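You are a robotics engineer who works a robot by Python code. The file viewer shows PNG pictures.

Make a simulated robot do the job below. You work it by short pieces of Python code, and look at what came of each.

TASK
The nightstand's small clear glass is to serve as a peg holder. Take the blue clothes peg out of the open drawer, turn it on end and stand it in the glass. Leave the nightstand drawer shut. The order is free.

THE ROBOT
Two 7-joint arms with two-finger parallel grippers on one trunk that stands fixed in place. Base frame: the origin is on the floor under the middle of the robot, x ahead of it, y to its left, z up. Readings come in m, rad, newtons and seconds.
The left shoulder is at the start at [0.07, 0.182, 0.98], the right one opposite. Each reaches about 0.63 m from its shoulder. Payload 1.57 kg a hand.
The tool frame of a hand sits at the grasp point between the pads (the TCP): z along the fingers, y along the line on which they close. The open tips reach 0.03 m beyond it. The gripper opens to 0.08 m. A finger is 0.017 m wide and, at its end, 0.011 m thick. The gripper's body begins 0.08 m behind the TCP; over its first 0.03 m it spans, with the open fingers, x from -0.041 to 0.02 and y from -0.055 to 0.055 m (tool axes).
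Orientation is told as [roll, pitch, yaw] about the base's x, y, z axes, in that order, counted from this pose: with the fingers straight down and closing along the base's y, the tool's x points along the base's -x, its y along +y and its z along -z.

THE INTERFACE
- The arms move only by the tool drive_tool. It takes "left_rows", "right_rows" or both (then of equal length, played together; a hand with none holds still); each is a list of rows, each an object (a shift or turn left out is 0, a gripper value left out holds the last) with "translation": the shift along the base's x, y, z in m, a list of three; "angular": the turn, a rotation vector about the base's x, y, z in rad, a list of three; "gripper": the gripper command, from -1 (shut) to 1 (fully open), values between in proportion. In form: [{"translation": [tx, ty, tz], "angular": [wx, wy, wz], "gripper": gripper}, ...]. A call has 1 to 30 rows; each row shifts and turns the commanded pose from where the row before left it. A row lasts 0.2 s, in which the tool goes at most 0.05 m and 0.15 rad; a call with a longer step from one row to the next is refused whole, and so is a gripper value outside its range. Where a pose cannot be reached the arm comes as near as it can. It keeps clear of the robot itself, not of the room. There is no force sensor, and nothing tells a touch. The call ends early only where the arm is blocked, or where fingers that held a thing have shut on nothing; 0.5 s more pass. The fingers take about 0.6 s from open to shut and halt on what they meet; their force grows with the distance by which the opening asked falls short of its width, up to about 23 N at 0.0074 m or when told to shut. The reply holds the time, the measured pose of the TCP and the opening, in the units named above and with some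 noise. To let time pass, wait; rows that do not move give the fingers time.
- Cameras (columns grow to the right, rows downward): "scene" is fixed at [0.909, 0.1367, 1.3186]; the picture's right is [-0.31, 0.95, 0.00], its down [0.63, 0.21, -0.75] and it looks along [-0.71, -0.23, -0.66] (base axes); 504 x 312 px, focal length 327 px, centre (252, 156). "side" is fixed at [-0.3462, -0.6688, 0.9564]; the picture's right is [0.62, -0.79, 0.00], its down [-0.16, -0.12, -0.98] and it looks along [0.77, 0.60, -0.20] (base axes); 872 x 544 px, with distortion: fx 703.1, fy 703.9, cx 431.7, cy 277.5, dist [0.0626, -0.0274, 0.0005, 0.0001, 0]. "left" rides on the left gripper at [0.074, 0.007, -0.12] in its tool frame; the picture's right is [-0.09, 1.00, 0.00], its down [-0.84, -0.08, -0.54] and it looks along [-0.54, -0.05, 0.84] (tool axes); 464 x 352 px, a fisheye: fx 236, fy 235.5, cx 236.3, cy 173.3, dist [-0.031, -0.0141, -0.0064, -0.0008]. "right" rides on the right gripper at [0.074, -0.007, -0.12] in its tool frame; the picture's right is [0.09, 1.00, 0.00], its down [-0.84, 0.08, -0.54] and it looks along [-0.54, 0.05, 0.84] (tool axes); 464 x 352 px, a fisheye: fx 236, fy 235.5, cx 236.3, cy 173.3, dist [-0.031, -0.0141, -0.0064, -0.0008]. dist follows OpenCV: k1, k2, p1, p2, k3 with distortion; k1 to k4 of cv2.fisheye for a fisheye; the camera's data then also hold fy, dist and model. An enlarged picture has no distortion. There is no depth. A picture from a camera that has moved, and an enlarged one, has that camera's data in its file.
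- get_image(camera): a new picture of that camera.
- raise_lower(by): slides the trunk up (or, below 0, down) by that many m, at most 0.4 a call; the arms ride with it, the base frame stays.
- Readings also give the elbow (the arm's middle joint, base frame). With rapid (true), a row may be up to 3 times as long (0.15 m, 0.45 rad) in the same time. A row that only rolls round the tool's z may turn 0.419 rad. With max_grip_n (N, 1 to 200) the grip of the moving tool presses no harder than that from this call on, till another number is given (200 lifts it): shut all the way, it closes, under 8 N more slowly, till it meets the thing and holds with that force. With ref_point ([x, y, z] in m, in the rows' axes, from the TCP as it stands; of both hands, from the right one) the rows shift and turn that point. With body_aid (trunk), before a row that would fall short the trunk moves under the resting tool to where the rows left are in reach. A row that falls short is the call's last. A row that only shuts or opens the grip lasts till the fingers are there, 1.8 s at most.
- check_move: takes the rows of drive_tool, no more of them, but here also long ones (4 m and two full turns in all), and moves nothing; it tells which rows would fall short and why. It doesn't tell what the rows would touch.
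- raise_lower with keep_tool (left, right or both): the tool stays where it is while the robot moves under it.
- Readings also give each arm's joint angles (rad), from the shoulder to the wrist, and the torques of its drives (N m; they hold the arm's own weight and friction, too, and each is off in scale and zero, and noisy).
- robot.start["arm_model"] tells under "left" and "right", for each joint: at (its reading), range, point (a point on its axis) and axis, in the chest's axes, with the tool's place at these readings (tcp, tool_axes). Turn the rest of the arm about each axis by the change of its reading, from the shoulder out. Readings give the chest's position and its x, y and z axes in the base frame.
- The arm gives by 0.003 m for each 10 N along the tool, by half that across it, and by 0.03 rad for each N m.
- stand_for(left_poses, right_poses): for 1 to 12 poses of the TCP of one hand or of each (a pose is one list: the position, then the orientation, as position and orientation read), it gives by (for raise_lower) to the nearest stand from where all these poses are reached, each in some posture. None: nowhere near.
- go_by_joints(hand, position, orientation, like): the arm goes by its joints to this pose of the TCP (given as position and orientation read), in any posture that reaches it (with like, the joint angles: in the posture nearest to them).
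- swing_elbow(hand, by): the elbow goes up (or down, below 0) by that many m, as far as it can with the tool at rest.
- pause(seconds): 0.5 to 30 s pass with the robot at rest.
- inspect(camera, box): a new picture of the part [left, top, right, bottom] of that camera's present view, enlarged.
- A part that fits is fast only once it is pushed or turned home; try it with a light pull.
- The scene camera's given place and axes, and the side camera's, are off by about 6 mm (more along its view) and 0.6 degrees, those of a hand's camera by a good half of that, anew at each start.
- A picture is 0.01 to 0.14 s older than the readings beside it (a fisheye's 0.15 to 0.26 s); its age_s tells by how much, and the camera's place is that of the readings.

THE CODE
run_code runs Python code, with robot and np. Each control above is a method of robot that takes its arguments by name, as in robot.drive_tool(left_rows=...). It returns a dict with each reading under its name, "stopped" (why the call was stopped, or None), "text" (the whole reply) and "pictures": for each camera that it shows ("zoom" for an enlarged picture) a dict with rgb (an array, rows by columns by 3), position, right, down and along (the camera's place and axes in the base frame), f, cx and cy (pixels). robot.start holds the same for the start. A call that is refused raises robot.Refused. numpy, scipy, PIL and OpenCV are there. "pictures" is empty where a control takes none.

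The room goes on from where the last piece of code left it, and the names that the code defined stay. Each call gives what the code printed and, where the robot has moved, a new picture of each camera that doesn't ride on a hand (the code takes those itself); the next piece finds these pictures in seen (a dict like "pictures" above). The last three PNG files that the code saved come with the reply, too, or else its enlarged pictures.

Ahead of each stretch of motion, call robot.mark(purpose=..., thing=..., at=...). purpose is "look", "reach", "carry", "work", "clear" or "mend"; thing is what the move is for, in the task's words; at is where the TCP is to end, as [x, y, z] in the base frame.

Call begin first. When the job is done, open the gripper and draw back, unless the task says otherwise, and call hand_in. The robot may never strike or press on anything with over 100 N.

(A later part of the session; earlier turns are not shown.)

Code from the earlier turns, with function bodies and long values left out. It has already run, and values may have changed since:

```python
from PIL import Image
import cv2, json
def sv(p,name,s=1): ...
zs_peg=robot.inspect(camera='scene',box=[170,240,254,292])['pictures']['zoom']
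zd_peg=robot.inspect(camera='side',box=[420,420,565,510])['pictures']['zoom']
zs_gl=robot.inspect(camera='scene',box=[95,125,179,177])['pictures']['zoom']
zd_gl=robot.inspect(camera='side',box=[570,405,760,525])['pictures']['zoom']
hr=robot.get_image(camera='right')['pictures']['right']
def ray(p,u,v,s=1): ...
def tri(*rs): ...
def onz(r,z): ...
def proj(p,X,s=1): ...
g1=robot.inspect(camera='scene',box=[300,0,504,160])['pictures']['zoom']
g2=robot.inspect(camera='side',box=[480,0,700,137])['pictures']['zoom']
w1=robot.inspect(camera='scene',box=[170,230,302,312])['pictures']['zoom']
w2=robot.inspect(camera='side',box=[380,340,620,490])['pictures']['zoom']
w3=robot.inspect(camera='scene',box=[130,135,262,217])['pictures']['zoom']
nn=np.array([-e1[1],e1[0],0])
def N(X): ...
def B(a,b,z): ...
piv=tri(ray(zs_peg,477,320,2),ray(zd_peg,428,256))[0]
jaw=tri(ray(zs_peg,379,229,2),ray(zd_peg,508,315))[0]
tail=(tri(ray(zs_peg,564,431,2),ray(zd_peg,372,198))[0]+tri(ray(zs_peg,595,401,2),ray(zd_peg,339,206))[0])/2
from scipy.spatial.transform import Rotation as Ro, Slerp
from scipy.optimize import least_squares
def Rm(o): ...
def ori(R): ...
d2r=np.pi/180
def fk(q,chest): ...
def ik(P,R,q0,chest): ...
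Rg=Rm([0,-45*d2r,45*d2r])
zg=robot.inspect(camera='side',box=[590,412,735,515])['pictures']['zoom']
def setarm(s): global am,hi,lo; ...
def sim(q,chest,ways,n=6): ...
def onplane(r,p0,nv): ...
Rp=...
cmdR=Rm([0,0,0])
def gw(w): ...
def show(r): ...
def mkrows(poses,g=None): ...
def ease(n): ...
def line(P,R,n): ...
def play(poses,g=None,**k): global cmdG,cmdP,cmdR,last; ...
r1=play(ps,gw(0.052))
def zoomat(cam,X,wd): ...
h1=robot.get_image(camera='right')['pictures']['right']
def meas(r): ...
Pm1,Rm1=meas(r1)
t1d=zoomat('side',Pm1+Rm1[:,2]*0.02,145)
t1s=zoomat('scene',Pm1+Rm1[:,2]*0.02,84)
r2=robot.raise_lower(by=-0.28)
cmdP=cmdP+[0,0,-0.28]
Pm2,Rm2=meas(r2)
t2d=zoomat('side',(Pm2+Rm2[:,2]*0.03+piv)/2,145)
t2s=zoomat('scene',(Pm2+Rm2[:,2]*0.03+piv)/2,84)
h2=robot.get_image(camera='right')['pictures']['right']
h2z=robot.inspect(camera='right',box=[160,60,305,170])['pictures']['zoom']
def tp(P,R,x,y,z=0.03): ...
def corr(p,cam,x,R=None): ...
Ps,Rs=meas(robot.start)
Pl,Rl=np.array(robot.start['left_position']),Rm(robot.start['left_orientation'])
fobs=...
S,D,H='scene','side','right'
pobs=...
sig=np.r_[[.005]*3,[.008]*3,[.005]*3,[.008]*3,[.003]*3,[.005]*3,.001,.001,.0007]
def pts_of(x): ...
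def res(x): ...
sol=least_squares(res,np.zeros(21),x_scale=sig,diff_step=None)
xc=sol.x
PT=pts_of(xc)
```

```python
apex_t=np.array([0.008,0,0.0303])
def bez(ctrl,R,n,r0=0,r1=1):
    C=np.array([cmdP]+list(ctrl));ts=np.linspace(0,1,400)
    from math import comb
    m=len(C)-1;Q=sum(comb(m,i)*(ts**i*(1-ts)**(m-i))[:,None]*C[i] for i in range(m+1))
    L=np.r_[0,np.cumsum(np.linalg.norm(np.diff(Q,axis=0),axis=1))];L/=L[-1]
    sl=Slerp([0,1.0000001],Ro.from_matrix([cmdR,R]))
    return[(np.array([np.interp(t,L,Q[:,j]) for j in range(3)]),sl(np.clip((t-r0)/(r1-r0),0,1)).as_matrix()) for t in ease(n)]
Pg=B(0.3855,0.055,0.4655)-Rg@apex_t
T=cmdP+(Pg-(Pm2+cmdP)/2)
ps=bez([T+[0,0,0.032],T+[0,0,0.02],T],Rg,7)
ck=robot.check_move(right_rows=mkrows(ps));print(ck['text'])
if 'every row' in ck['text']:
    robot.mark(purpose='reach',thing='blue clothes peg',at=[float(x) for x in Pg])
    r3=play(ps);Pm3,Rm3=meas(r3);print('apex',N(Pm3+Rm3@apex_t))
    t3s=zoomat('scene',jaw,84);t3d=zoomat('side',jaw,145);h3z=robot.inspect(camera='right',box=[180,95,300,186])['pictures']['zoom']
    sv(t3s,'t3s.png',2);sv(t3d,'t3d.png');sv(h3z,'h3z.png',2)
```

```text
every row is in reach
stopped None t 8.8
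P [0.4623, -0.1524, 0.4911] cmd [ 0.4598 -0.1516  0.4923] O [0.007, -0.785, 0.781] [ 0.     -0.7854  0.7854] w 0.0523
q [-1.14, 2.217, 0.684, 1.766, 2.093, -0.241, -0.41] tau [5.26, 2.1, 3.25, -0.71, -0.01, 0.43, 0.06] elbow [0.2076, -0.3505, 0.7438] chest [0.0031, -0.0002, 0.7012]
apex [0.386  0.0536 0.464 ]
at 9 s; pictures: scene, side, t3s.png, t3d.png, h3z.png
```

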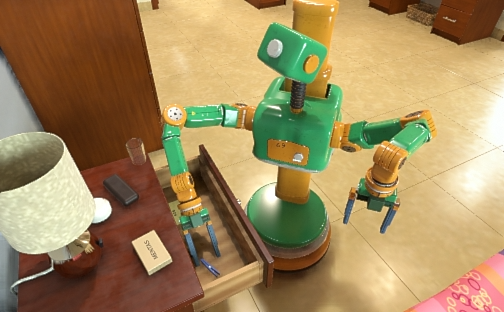

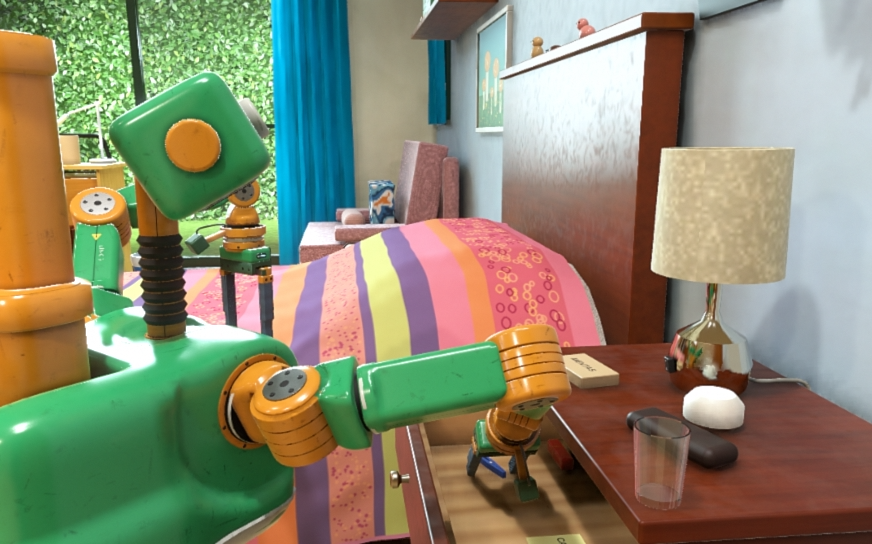

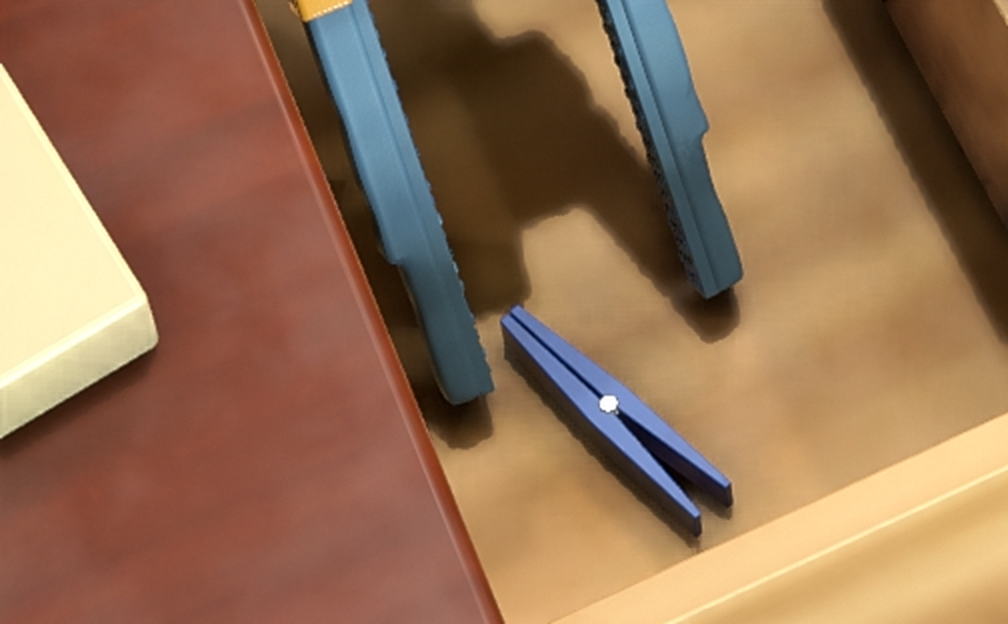

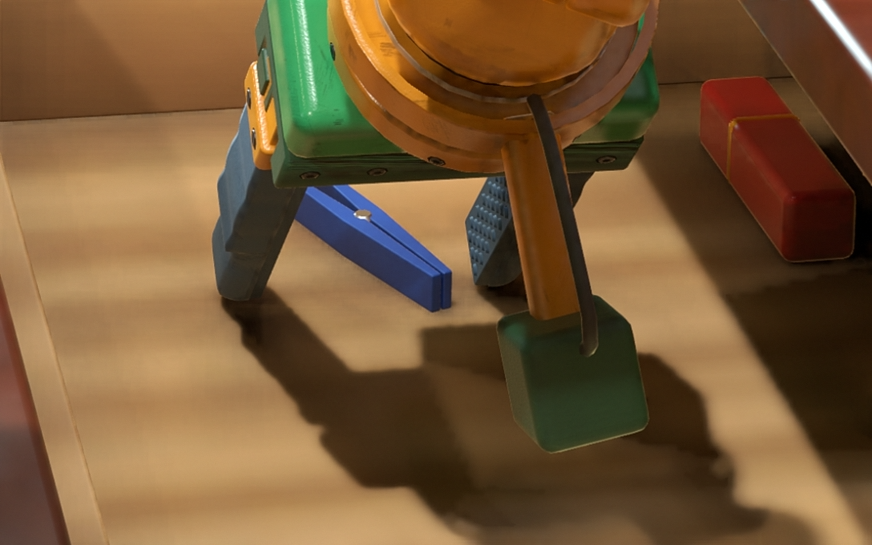

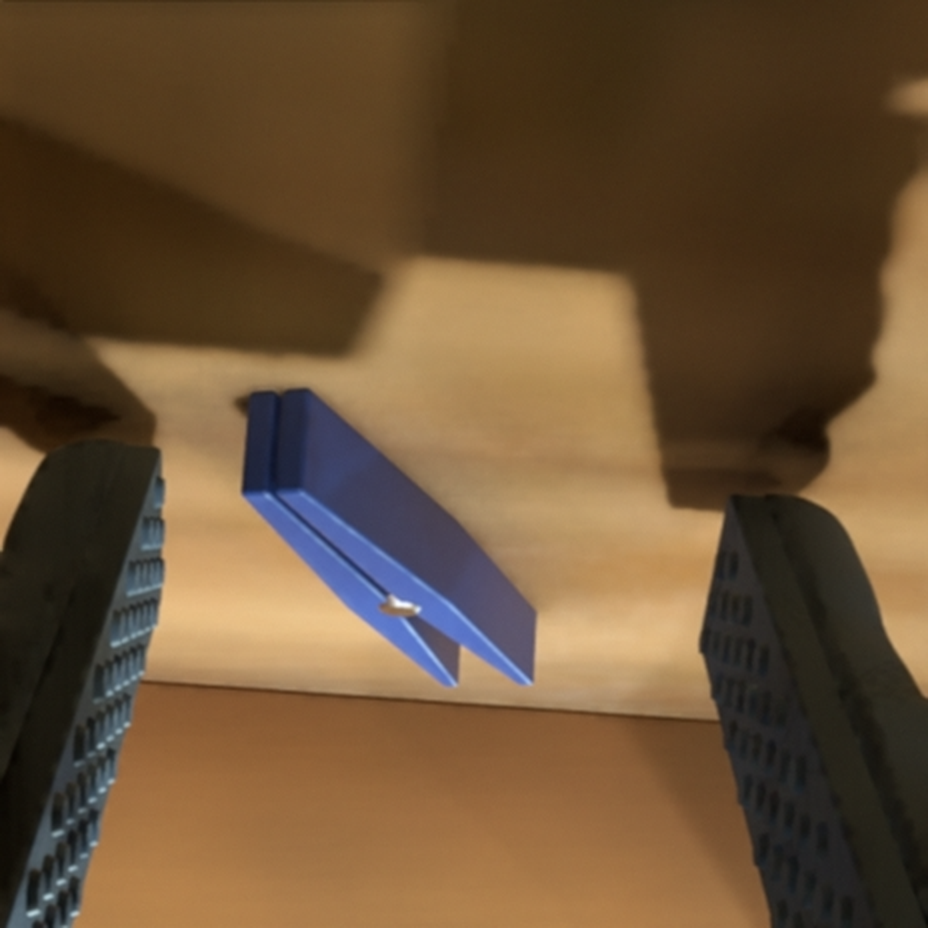

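```python
def cr(p,c,uv,s=1,R=None): return ray(corr(p,c,xc,R),*uv,s)
print('jaw in h3z pred',proj(corr(h3z,H,xc,Rm3),[PT[k][0] for k in('jaw','jawb','piv','tA','tB')],2).round(0).tolist())
print('apex in t3d pred',proj(corr(t3d,D,xc),[tp(Pm3,Rm3,x,y,.0303) for y in(.027,-.027) for x in(.0079,-.0079)]).round(0).tolist())
print('apex in t3s pred',proj(corr(t3s,S,xc),[tp(Pm3,Rm3,x,y,.0303) for y in(.027,-.027) for x in(.0079,-.0079)],2).round(0).tolist())
X,e=tri(cr(t3d,D,(262,301)),cr(t3s,S,(691,285),2));print(N(X),e)
X,e=tri(cr(t3d,D,(467,224)),cr(t3s,S,(493,390),2));print(N(X),e)
```

```text
jaw in h3z pred [[247.0, 500.0], [255.0, 398.0], [379.0, 617.0], [433.0, 693.0], [508.0, 691.0]]
apex in t3d pred [[267.0, 302.0], [259.0, 240.0], [482.0, 289.0], [472.0, 226.0]]
apex in t3s pred [[686.0, 286.0], [700.0, 298.0], [478.0, 376.0], [489.0, 390.0]]
[0.3864 0.0817 0.4644] [0. 0.]
[0.3979 0.0275 0.4755] [0.0001 0.0001]
at 9 s; pictures: none, as the robot has not moved
```

```python
r4=robot.drive_tool(right_rows=[{'gripper':-1}],max_grip_n=12);cmdG=-1;show(r4);Pm4,Rm4=meas(r4)
t4s=zoomat('scene',jaw,84);t4d=zoomat('side',jaw,145);h4z=robot.inspect(camera='right',box=[180,95,300,186])['pictures']['zoom']
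sv(t4s,'t4s.png',2);sv(t4d,'t4d.png');sv(h4z,'h4z.png',2)
```

```text
stopped None t 11.3
P [0.4607, -0.1526, 0.491] cmd [ 0.4598 -0.1516  0.4923] O [0.005, -0.782, 0.782] [ 0.     -0.7854  0.7854] w 0.0114
q [-1.134, 2.215, 0.682, 1.768, 2.087, -0.243, -0.405] tau [4.45, 0.87, 3.38, -0.5, 0.05, 0.2, 0.0] elbow [0.2057, -0.3509, 0.7423] chest [0.003, -0.0002, 0.7013]
at 11 s; pictures: scene, side, t4s.png, t4d.png, h4z.png
```

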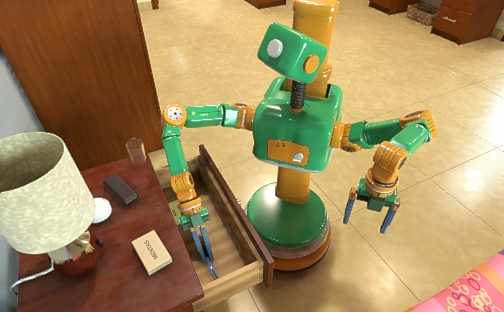

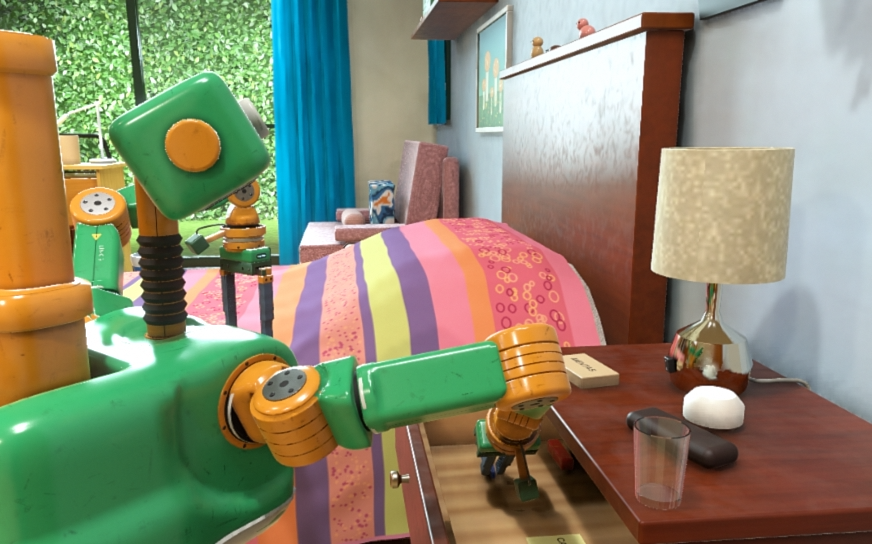

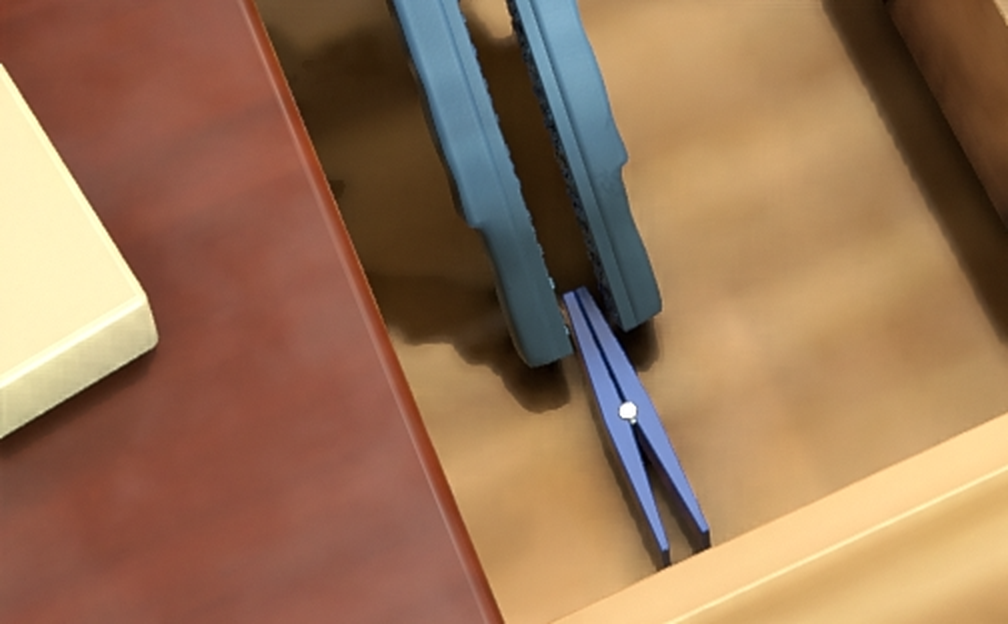

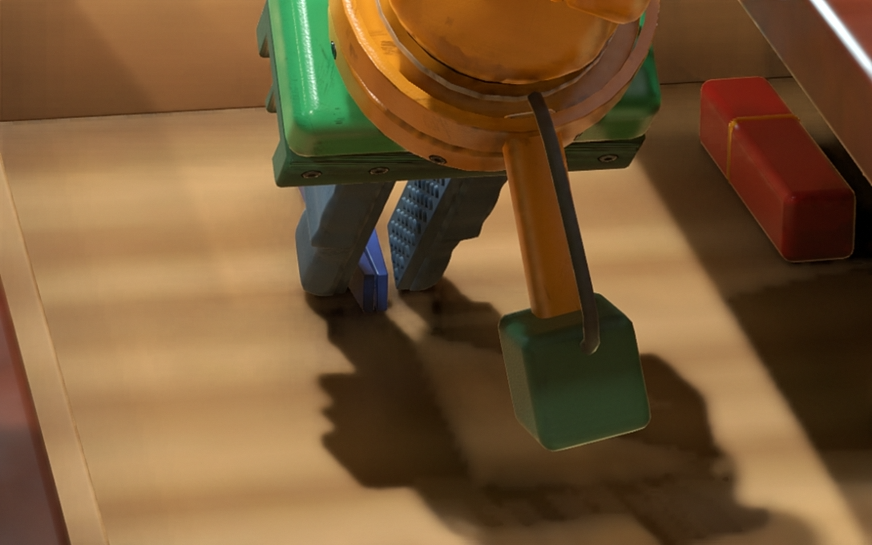

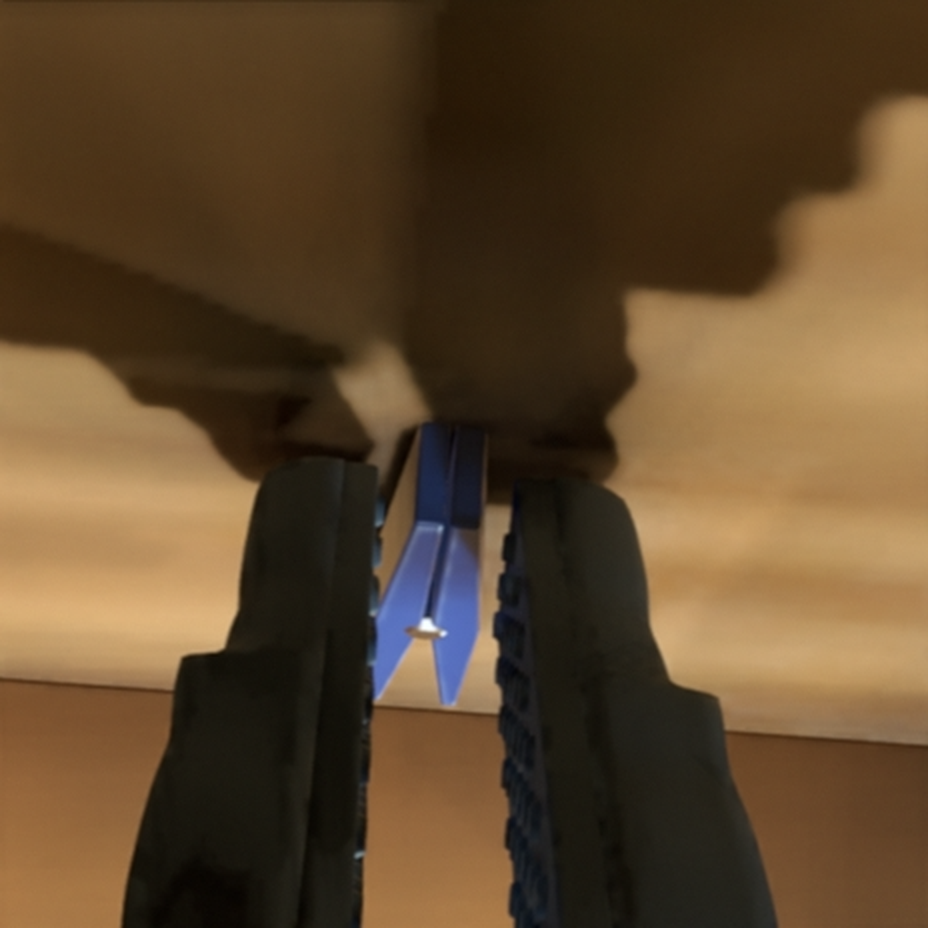

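```python
# glass fit
rim_d=[(576,150),(600,92),(690,59),(820,50),(960,68),(1075,108),(1150,160),(1177,205),(1140,255),(1060,279),(978,285),(860,277),(755,257),(660,223),(600,185)]
rim_s=[(363,243),(375,210),(412,177),(450,160),(495,156),(540,163),(568,182),(574,205),(555,240),(500,273),(440,285),(390,276)]
flo_d=[(770,750),(860,760),(680,765),(655,886),(760,922),(840,938),(920,944),(980,940)]
bas_d=[(592,895),(650,963),(740,1005),(840,1025),(920,1028),(1010,1008),(1060,962)]
def gres(v):
    c=v[:2];o=[]
    for p,cm,L,z,r in[(zg,D,rim_d,v[2],v[3]),(zs_gl,S,rim_s,v[2],v[3]),(zg,D,flo_d,v[4],v[5]),(zg,D,bas_d,v[6],v[7])]:
        o+=[(np.linalg.norm(onz(cr(p,cm,q,2),z)[:2]-c)-r)*1000 for q in L]
    return o
gs=least_squares(gres,[.2917,-.449,.683,.026,.615,.019,.607,.021],x_scale=.001);print(gs.x,np.abs(gs.fun).max());GC=gs.x[:2];ZR=gs.x[2];ZF=gs.x[4]
j4=onz(cr(t4s,S,(574,291),2),0.4726);t4=onz(cr(t4s,S,(686,541),2),0.4726);print(N(j4),N(t4))
jaw_t=Rm4.T@(j4-[0,0,.005]-Pm4);tail_t=Rm4.T@(t4-[0,0,.005]-Pm4);print(jaw_t,tail_t)
low_t=np.array([-0.008,0,0.0303])
def plan(az):
    global Rp,Pabove,Pplace
    Rp=Rm([0,45*d2r,(az+180)*d2r])
    Pplace=np.r_[GC,0]-Rp@low_t;Pplace[2]=ZF+0.005-(Rp@tail_t)[2]
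    Pabove=Pplace.copy();Pabove[2]=ZR+0.012-(Rp@tail_t)[2]
    return bez([cmdP+nn*0.025+[0,0,0.2],cmdP+[-0.03,-0.03,0.36],Pabove+[0.0,0.02,0.06],Pabove],Rp,22,0.27,0.93)
for az in(-90,-100):
    ps=plan(az);print(az,robot.check_move(right_rows=mkrows(ps+[((Pabove+Pplace)/2,Rp),(Pplace,Rp)]))['text'])
ps=plan(-90)
for P,R in ps: print(N(P).round(3),'tail',N(P+R@tail_t).round(3),'cam',N(P+R@[.08,-.007,-.13]).round(3),'ring',N(P+R@[0,0,-.14]).round(3),'wr',N(P+R@[0,0,-.21]).round(3))
print(max(np.linalg.norm(r['angular']) for r in mkrows(ps)),max(np.linalg.norm(r['translation']) for r in mkrows(ps)))
```

```text
[ 0.2916 -0.4482  0.6836  0.0261  0.6164  0.0184  0.6096  0.0208] 1.4979266395218245
[0.3801 0.0543 0.4726] [0.4519 0.0544 0.4726]
[ 0.0086 -0.0002  0.0244] [-0.0423 -0.0002  0.075 ]
-90 right hand would fall short: row 12, 13, 14, 15, 16 (row 12: joint 2, 6 at its end (1 is at the shoulder); short by 0.009 m and 0.052 rad; another posture of the arm reaches the last pose; with body_aid the robot looks for a place from which the rows are in reach)
-100 right hand would fall short: row 12, 13, 14, 15, 16, 17 (row 12: joint 2, 6 at its end (1 is at the shoulder); short by 0.017 m and 0.087 rad; another posture of the arm reaches the last pose; with body_aid the robot looks for a place from which the rows are in reach)
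[0.369 0.057 0.503] tail [0.452 0.057 0.48 ] cam [0.22  0.05  0.539] ring [0.27  0.057 0.602] wr [0.22  0.057 0.652]
[0.369 0.059 0.525] tail [0.452 0.059 0.502] cam [0.22  0.052 0.56 ] ring [0.27  0.059 0.624] wr [0.22  0.059 0.674]
[0.367 0.062 0.552] tail [0.45  0.062 0.529] cam [0.219 0.055 0.588] ring [0.268 0.062 0.651] wr [0.219 0.062 0.701]
[0.365 0.063 0.58 ] tail [0.448 0.063 0.557] cam [0.216 0.056 0.615] ring [0.266 0.063 0.679] wr [0.216 0.063 0.728]
[0.361 0.064 0.607] tail [0.444 0.064 0.584] cam [0.212 0.057 0.642] ring [0.262 0.064 0.706] wr [0.212 0.064 0.755]
[0.355 0.064 0.634] tail [0.438 0.064 0.611] cam [0.207 0.057 0.669] ring [0.256 0.064 0.733] wr [0.207 0.064 0.782]
[0.348 0.063 0.66 ] tail [0.429 0.065 0.631] cam [0.203 0.053 0.707] ring [0.257 0.064 0.767] wr [0.211 0.064 0.82 ]
[0.338 0.062 0.686] tail [0.415 0.065 0.648] cam [0.2   0.047 0.749] ring [0.259 0.063 0.801] wr [0.22  0.064 0.859]
[0.326 0.059 0.71 ] tail [0.398 0.064 0.664] cam [0.196 0.042 0.789] ring [0.26  0.062 0.834] wr [0.227 0.064 0.895]
[0.311 0.055 0.733] tail [0.377 0.061 0.678] cam [0.191 0.036 0.826] ring [0.259 0.062 0.863] wr [0.233 0.065 0.928]
[0.293 0.05  0.753] tail [0.353 0.057 0.692] cam [0.185 0.031 0.86 ] ring [0.255 0.061 0.888] wr [0.236 0.066 0.955]
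[0.273 0.045 0.771] tail [0.325 0.051 0.703] cam [0.178 0.026 0.89 ] ring [0.249 0.06  0.908] wr [0.237 0.068 0.977]
[0.251 0.039 0.786] tail [0.295 0.043 0.712] cam [0.171 0.021 0.915] ring [0.241 0.06  0.924] wr [0.237 0.07  0.993]
[0.227 0.032 0.798] tail [0.262 0.035 0.719] cam [0.162 0.017 0.935] ring [0.231 0.059 0.935] wr [0.234 0.073 1.003]
[0.202 0.025 0.806] tail [0.228 0.025 0.724] cam [0.153 0.014 0.951] ring [0.22  0.058 0.941] wr [0.229 0.075 1.008]
[0.176 0.017 0.812] tail [0.193 0.015 0.727] cam [0.144 0.011 0.961] ring [0.207 0.058 0.942] wr [0.223 0.079 1.007]
[0.15  0.009 0.814] tail [0.158 0.004 0.729] cam [0.135 0.009 0.966] ring [0.193 0.058 0.938] wr [0.214 0.082 1.   ]
[0.123 0.001 0.814] tail [ 0.123 -0.008  0.728] cam [0.125 0.008 0.966] ring [0.177 0.058 0.93 ] wr [0.204 0.086 0.988]
[ 0.097 -0.007  0.81 ] tail [ 0.088 -0.02   0.725] cam [0.115 0.007 0.961] ring [0.161 0.057 0.917] wr [0.193 0.089 0.97 ]
[ 0.073 -0.015  0.801] tail [ 0.057 -0.031  0.718] cam [0.103 0.005 0.949] ring [0.143 0.055 0.9  ] wr [0.178 0.09  0.949]
[ 0.056 -0.021  0.788] tail [ 0.04  -0.038  0.705] cam [ 0.086 -0.001  0.936] ring [0.126 0.049 0.887] wr [0.161 0.084 0.936]
[ 0.052 -0.024  0.779] tail [ 0.035 -0.041  0.696] cam [ 0.082 -0.004  0.927] ring [0.122 0.046 0.878] wr [0.157 0.081 0.927]
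0.12758254201435482 0.027472177210038556
at 11 s; pictures: scene, side
```

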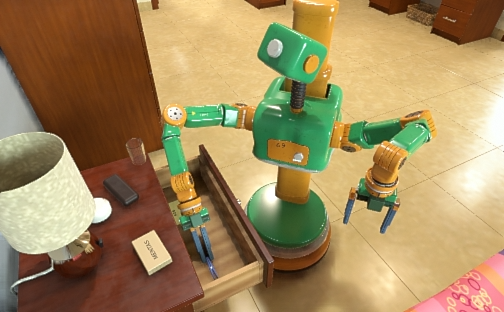

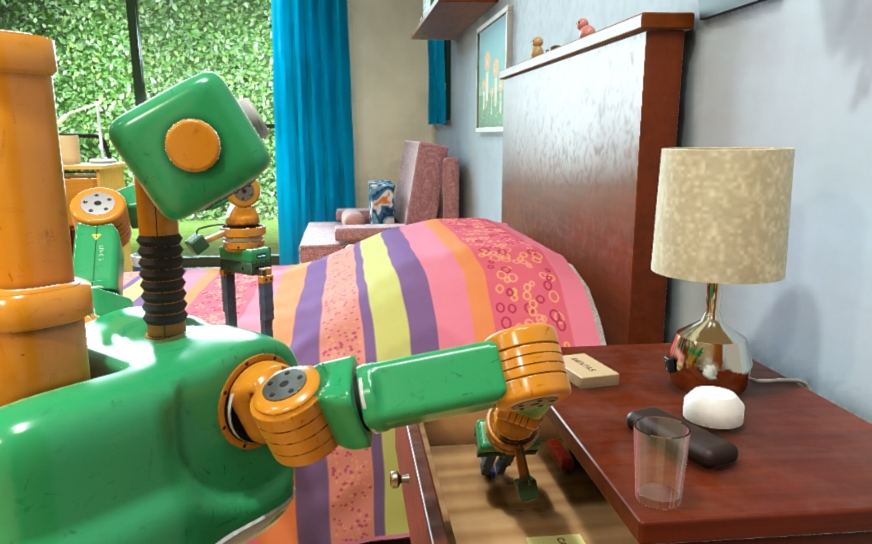

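```python
def plan2(az,h2=0.22,r0=0.27,r1=0.97):
    plan(az)
    return bez([cmdP+nn*0.025+[0,0,0.17],cmdP+[-0.05,-0.01,h2],Pabove+[0.02,0.05,0.02],Pabove],Rp,20,r0,r1)
for az in(-90,-80):
    ps=plan2(az);print(az,robot.check_move(right_rows=mkrows(ps+[((Pabove+Pplace)/2,Rp),(Pplace,Rp)]))['text'])
ps=plan2(-90)
for P,R in ps: print(N(P).round(3),'tail',N(P+R@tail_t).round(3),'cam',N(P+R@[.08,-.007,-.13]).round(3),'ring',N(P+R@[0,0,-.14]).round(3),'wr',N(P+R@[0,0,-.21]).round(3))
print(max(np.linalg.norm(r['angular']) for r in mkrows(ps)),max(np.linalg.norm(r['translation']) for r in mkrows(ps)))
```

```text
-90 every row is in reach
-80 every row is in reach
[0.369 0.057 0.503] tail [0.452 0.057 0.48 ] cam [0.22  0.05  0.538] ring [0.27  0.057 0.602] wr [0.22  0.057 0.652]
[0.368 0.06  0.525] tail [0.451 0.06  0.501] cam [0.22  0.053 0.56 ] ring [0.269 0.06  0.624] wr [0.22  0.06  0.673]
[0.366 0.064 0.551] tail [0.449 0.064 0.528] cam [0.218 0.057 0.587] ring [0.267 0.064 0.65 ] wr [0.218 0.064 0.7  ]
[0.362 0.067 0.578] tail [0.445 0.067 0.555] cam [0.214 0.06  0.613] ring [0.263 0.067 0.677] wr [0.214 0.067 0.727]
[0.355 0.069 0.604] tail [0.438 0.069 0.581] cam [0.207 0.062 0.64 ] ring [0.256 0.069 0.703] wr [0.207 0.069 0.753]
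[0.345 0.069 0.629] tail [0.427 0.07  0.604] cam [0.197 0.061 0.669] ring [0.248 0.069 0.731] wr [0.2   0.069 0.782]
[0.331 0.068 0.652] tail [0.409 0.071 0.618] cam [0.189 0.055 0.709] ring [0.247 0.069 0.764] wr [0.205 0.069 0.82 ]
[0.313 0.065 0.673] tail [0.388 0.07  0.629] cam [0.18  0.049 0.746] ring [0.243 0.068 0.794] wr [0.207 0.069 0.854]
[0.294 0.06  0.691] tail [0.362 0.066 0.639] cam [0.171 0.042 0.78 ] ring [0.237 0.066 0.819] wr [0.209 0.069 0.883]
[0.273 0.055 0.707] tail [0.334 0.061 0.648] cam [0.162 0.035 0.811] ring [0.231 0.064 0.841] wr [0.21  0.069 0.907]
[0.25  0.048 0.722] tail [0.304 0.054 0.655] cam [0.153 0.029 0.838] ring [0.224 0.063 0.858] wr [0.21  0.07  0.927]
[0.227 0.041 0.734] tail [0.273 0.046 0.661] cam [0.145 0.023 0.861] ring [0.216 0.061 0.872] wr [0.21  0.071 0.941]
[0.204 0.033 0.745] tail [0.241 0.037 0.667] cam [0.137 0.018 0.882] ring [0.207 0.059 0.883] wr [0.208 0.073 0.951]
[0.18  0.025 0.755] tail [0.208 0.026 0.673] cam [0.13  0.014 0.899] ring [0.197 0.058 0.89 ] wr [0.206 0.075 0.957]
[0.156 0.016 0.764] tail [0.174 0.014 0.679] cam [0.123 0.01  0.913] ring [0.186 0.057 0.894] wr [0.202 0.077 0.959]
[0.131 0.007 0.771] tail [0.14  0.002 0.685] cam [0.116 0.007 0.923] ring [0.175 0.056 0.895] wr [0.196 0.08  0.957]
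[ 0.107 -0.002  0.777] tail [ 0.105 -0.011  0.691] cam [0.109 0.005 0.929] ring [0.161 0.054 0.893] wr [0.188 0.083 0.951]
[ 0.082 -0.012  0.781] tail [ 0.071 -0.025  0.696] cam [0.101 0.003 0.932] ring [0.146 0.053 0.887] wr [0.178 0.085 0.94 ]
[ 0.061 -0.02   0.781] tail [ 0.045 -0.036  0.698] cam [0.091 0.    0.929] ring [0.131 0.05  0.88 ] wr [0.166 0.085 0.929]
[ 0.052 -0.024  0.779] tail [ 0.035 -0.041  0.696] cam [ 0.082 -0.004  0.927] ring [0.122 0.046 0.878] wr [0.157 0.081 0.927]
0.13336734050320412 0.027143607667929982
at 11 s; pictures: scene, side
```

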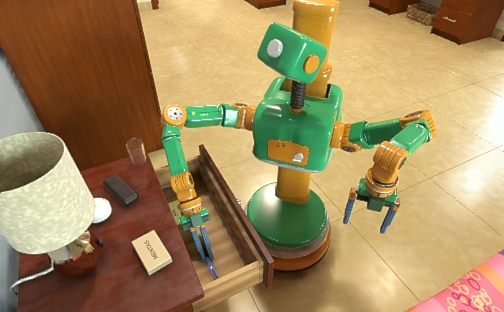

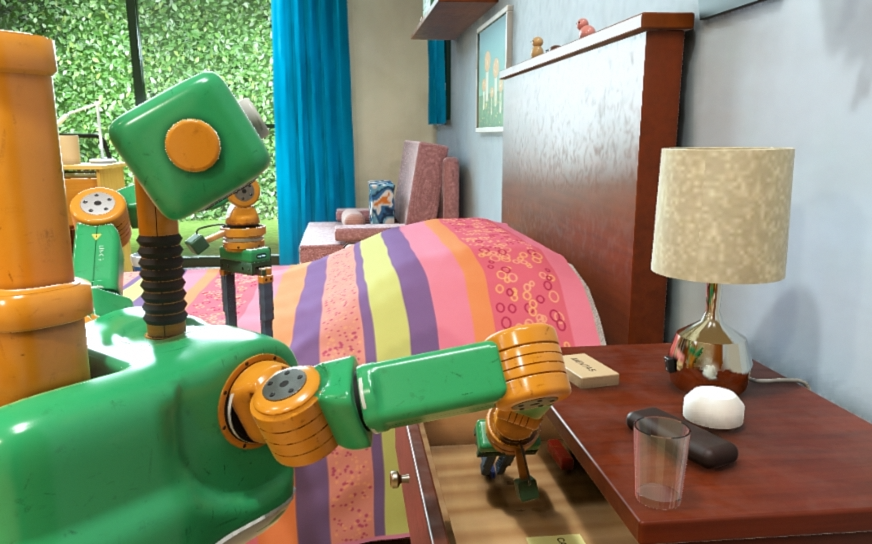

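```python
plan(-88);Pabove=Pabove+[0,0,0.003]
ps=bez([cmdP+nn*0.025+[0,0,0.17],cmdP+[-0.05,-0.01,0.22],Pabove+[0.02,0.05,0.027],Pabove],Rp,20,0.27,0.97)
ck=robot.check_move(right_rows=mkrows(ps+[((Pabove+Pplace)/2,Rp),(Pplace,Rp)]))['text'];print(ck)
if 'every row' in ck:
    robot.mark(purpose='carry',thing='blue clothes peg',at=[float(x) for x in Pplace])
    r5=play(ps[:4])
    t5s=zoomat('scene',cmdP+cmdR@jaw_t,100);h5z=robot.inspect(camera='right',box=[180,95,300,186])['pictures']['zoom']
    sv(t5s,'t5s.png',2);sv(h5z,'h5z.png',2)
```

```text
every row is in reach
stopped None t 12.6
P [0.4491, -0.1499, 0.5799] cmd [ 0.4469 -0.1487  0.5787] O [0.002, -0.78, 0.781] [ 0.     -0.7854  0.7854] w 0.0113
q [-0.78, 2.159, 0.661, 1.88, 2.107, -0.494, -0.267] tau [4.22, 2.44, 3.79, -1.4, 0.16, 0.5, 0.0] elbow [0.1763, -0.3563, 0.7818] chest [0.003, -0.0002, 0.7012]
at 13 s; pictures: scene, side, t5s.png, h5z.png
```

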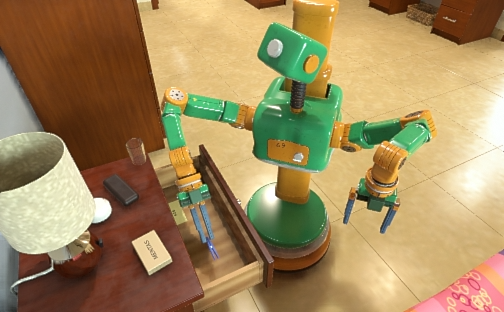

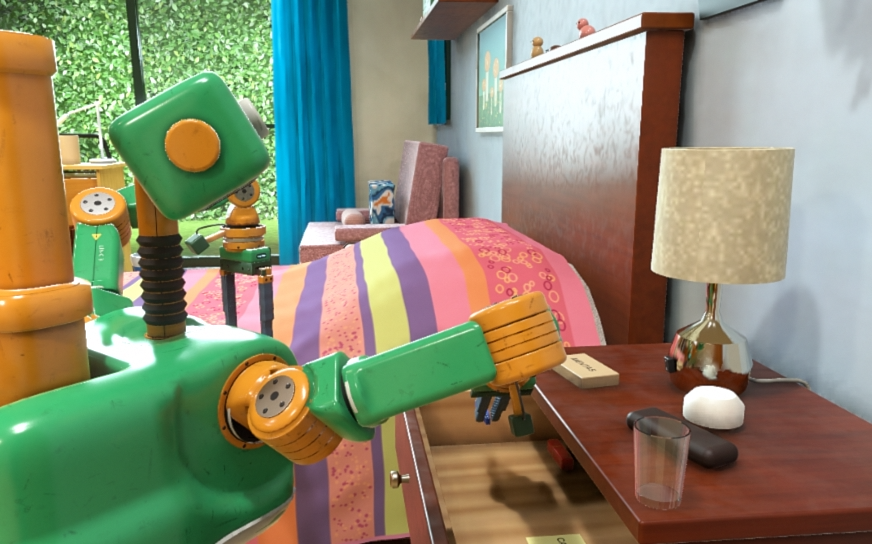

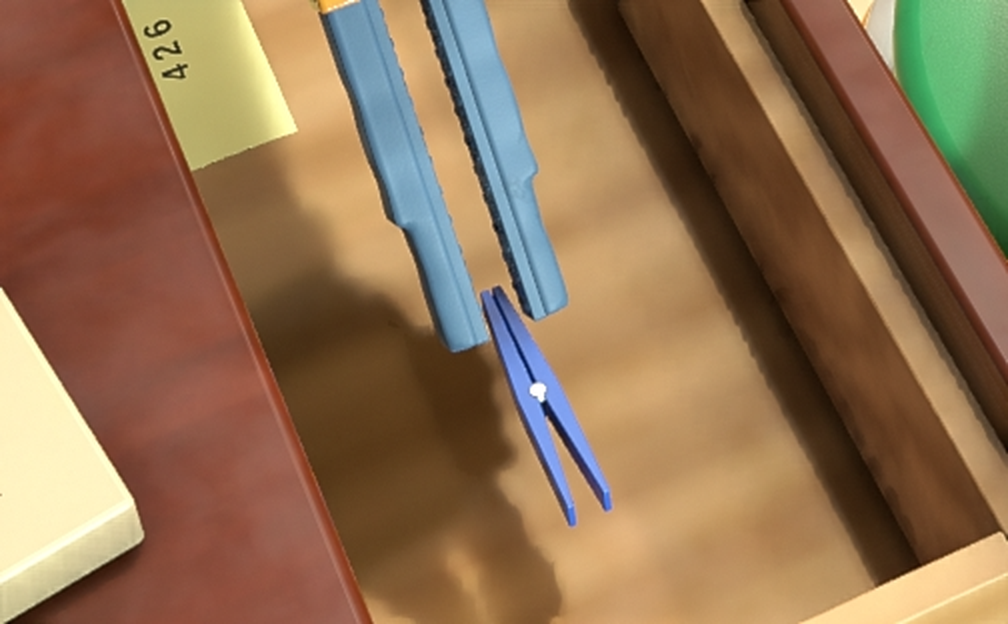

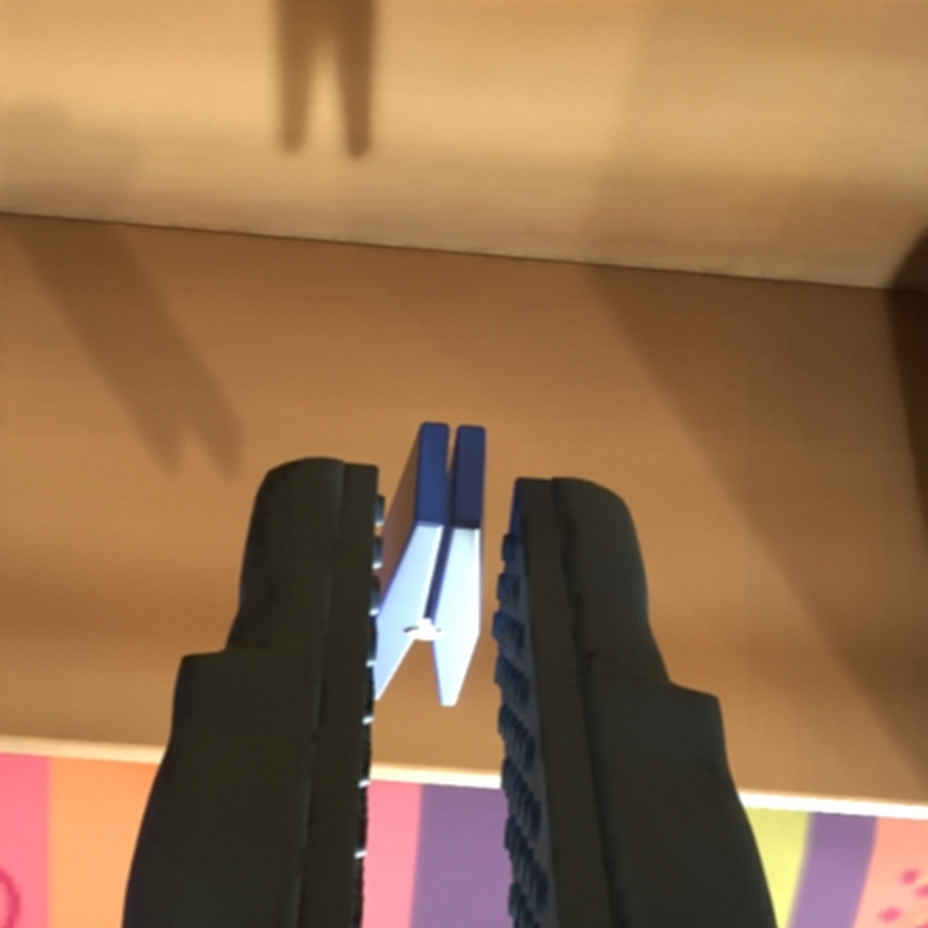

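```python
r6=play(ps[4:]);Pm6,Rm6=meas(r6)
G3=np.r_[GC,0.70]
t6s=zoomat('scene',G3,100);t6d=zoomat('side',G3,260);h6z=robot.inspect(camera='right',box=[160,115,305,225])['pictures']['zoom']
sv(t6s,'t6s.png',2);sv(t6d,'t6d.png');sv(h6z,'h6z.png',2)
```

```text
stopped None t 16.3
P [0.2948, -0.4325, 0.7807] cmd [ 0.2911 -0.4324  0.7816] O [-0.002, 0.786, 1.607] [-0.      0.7854  1.6057] w 0.0113
q [-0.082, 2.34, 0.487, 1.553, 1.545, -1.972, -1.564] tau [3.08, 4.68, 2.07, -1.19, -0.71, -0.06, 0.07] elbow [0.1007, -0.3299, 0.859] chest [0.0027, -0.0004, 0.7012]
at 16 s; pictures: scene, side, t6s.png, t6d.png, h6z.png
```

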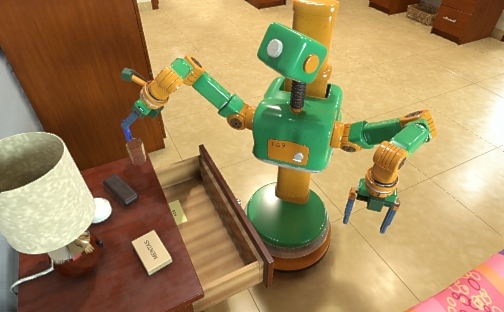

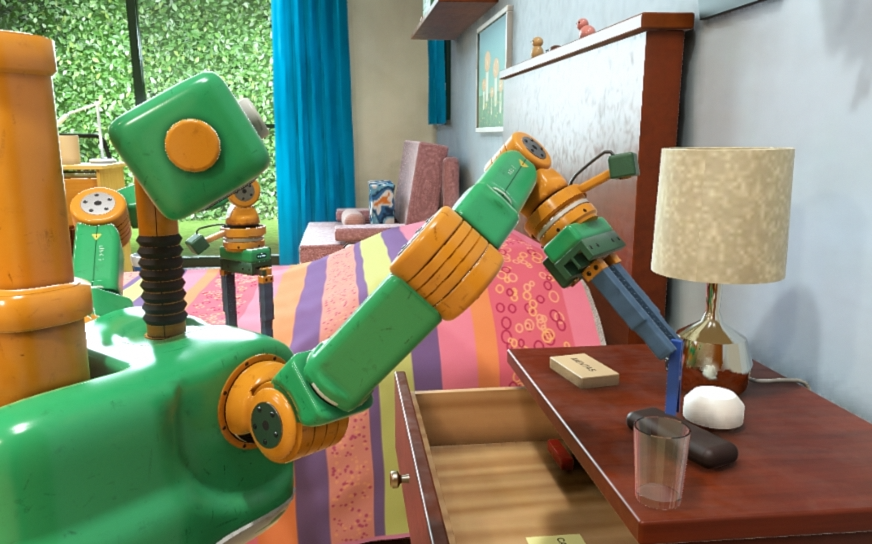

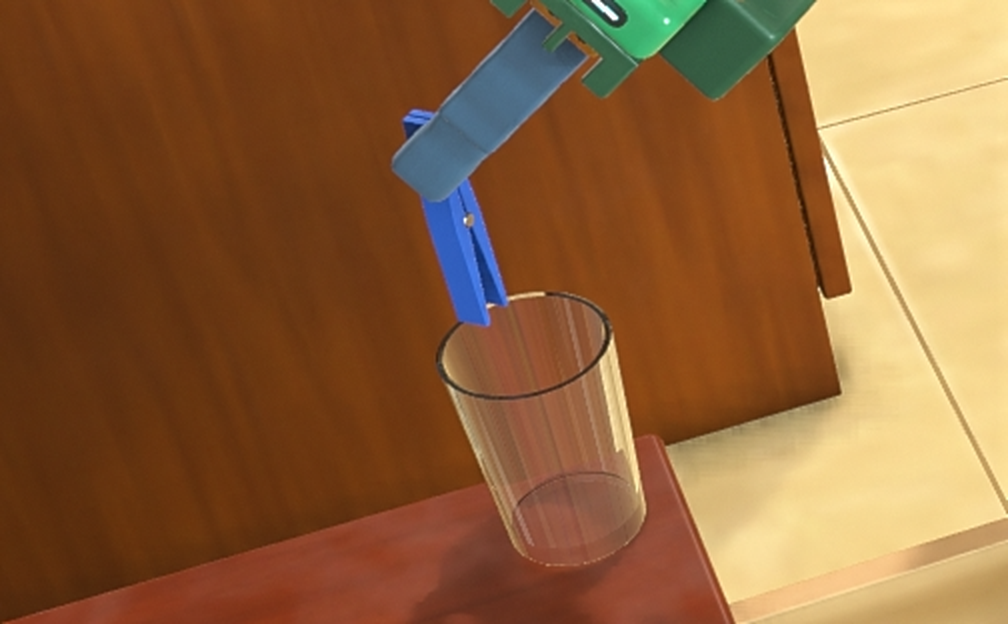

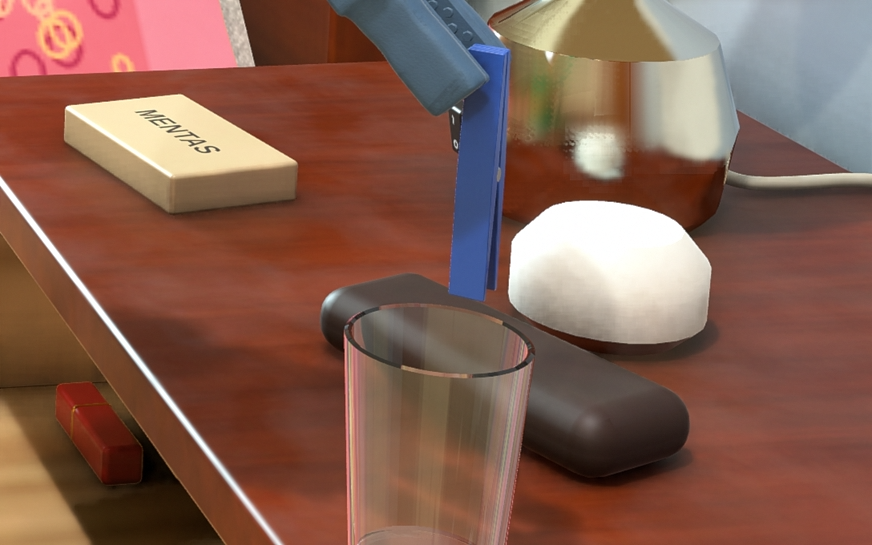

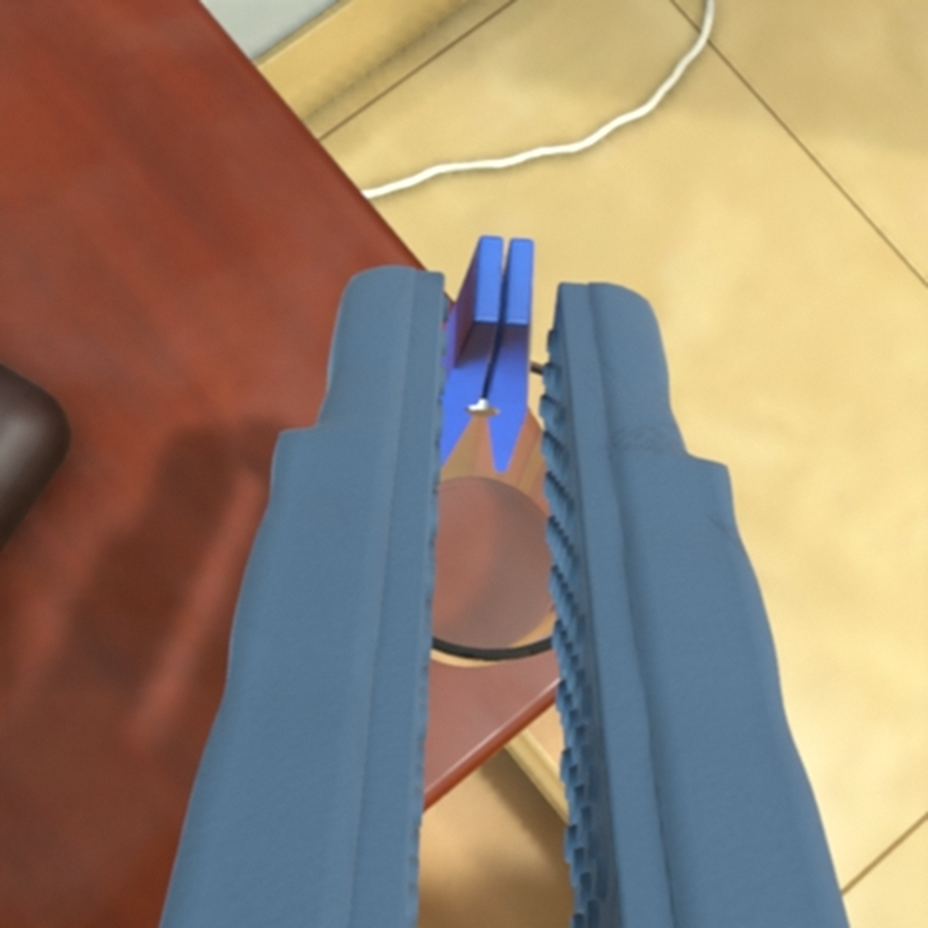

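```python
# corner of the -x leg, hand side (+y), bottom
X,e=tri(cr(t6s,S,(508,307),2),cr(t6d,D,(448,293)));print(X,e,'pred',Pm6+Rm6@tail_t+[-0.006,0.005,0])
X,e=tri(cr(t6s,S,(458,319),2),cr(t6d,D,(496,290)));print(X,e,'pred',Pm6+Rm6@tail_t+[0.006,-0.005,0])
X,e=tri(cr(t6s,S,(418,117),2),cr(t6d,D,(489,49)));print(X,e,'pred',Pm6+Rm6@jaw_t)
print('low',Pm6+Rm6@low_t,GC)
hc=corr(h6z,H,xc,Rm6)
th=np.linspace(0,2*np.pi,60)
im=np.array(Image.open('h6z.png'))
for z,r in[(ZR,.0261),(ZR,.024),(ZF,.0184)]:
    for u,v in proj(hc,np.c_[GC[0]+r*np.cos(th),GC[1]+r*np.sin(th),np.full(60,z)],2): cv2.circle(im,(int(u),int(v)),2,(0,255,0),-1)
Image.fromarray(im).save('o.png')
rr=robot.get_image(camera='right');print(rr['text'])
```

```text
[ 0.2922 -0.4502  0.698 ] [0.0003 0.0003] pred [ 0.2899 -0.4506  0.6977]
[ 0.3022 -0.4606  0.6983] [0.0006 0.0006] pred [ 0.3019 -0.4606  0.6977]
[ 0.2973 -0.4563  0.7703] [0.001 0.001] pred [ 0.2959 -0.4558  0.7695]
low [ 0.2954 -0.4483  0.7536] [ 0.2916 -0.4482]
taken
at 16 s; pictures: o.png
```

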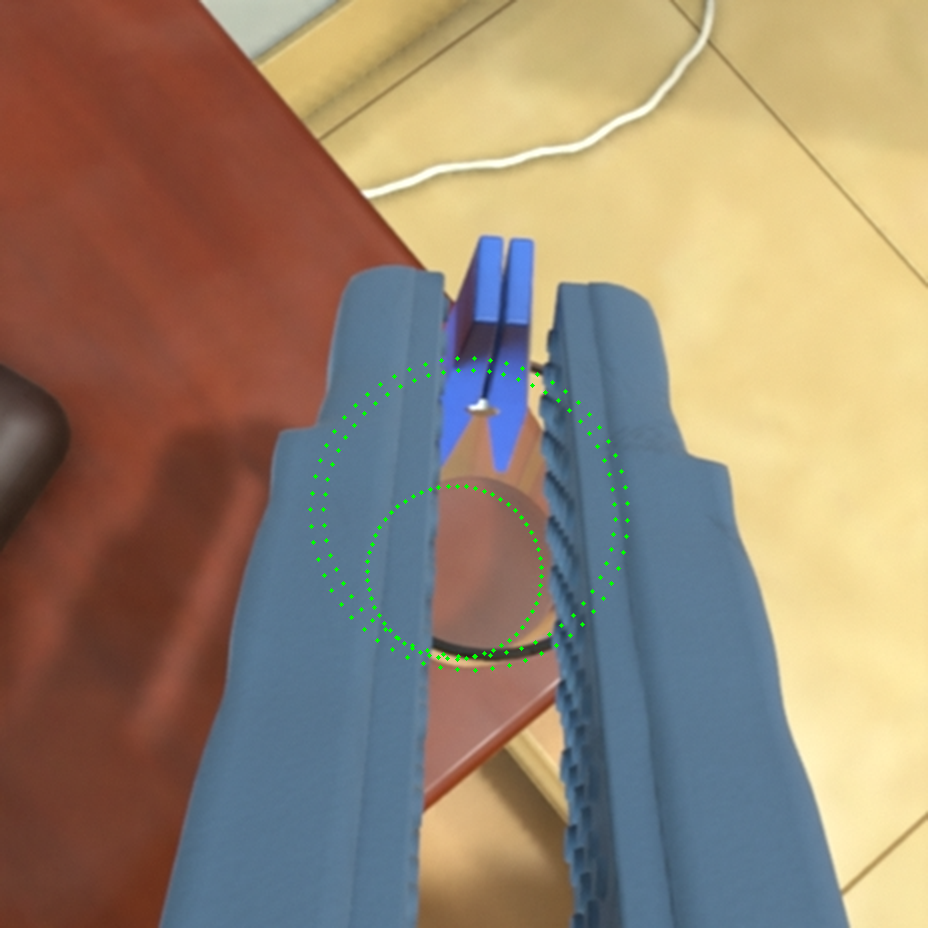

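```python
T=cmdP+[-0.003,-0.0005,-0.0705]
ps=bez([np.r_[T[:2],cmdP[2]-0.02],T],Rp,7)
r7=play(ps);Pm7,Rm7=meas(r7);print('low',Pm7+Rm7@low_t,'tail',Pm7+Rm7@tail_t)
G3=np.r_[GC,0.66]
t7s=zoomat('scene',G3,84);t7d=zoomat('side',G3,200);h7z=robot.inspect(camera='right',box=[160,100,305,210])['pictures']['zoom']
sv(t7s,'t7s.png',2);sv(t7d,'t7d.png');sv(h7z,'h7z.png',2)
```

```text
stopped None t 18.0
P [0.2897, -0.4341, 0.7093] cmd [ 0.2881 -0.4329  0.7111] O [-0.002, 0.786, 1.605] [-0.      0.7854  1.6057] w 0.0113
q [0.016, 2.285, 0.227, 1.873, 1.564, -1.794, -1.311] tau [2.29, 5.27, 2.8, -1.85, -0.61, -0.11, 0.0] elbow [0.0913, -0.3416, 0.8467] chest [0.0026, -0.0005, 0.7008]
low [ 0.2903 -0.4499  0.6822] tail [ 0.2908 -0.4572  0.6263]
at 18 s; pictures: scene, side, t7s.png, t7d.png, h7z.png
```

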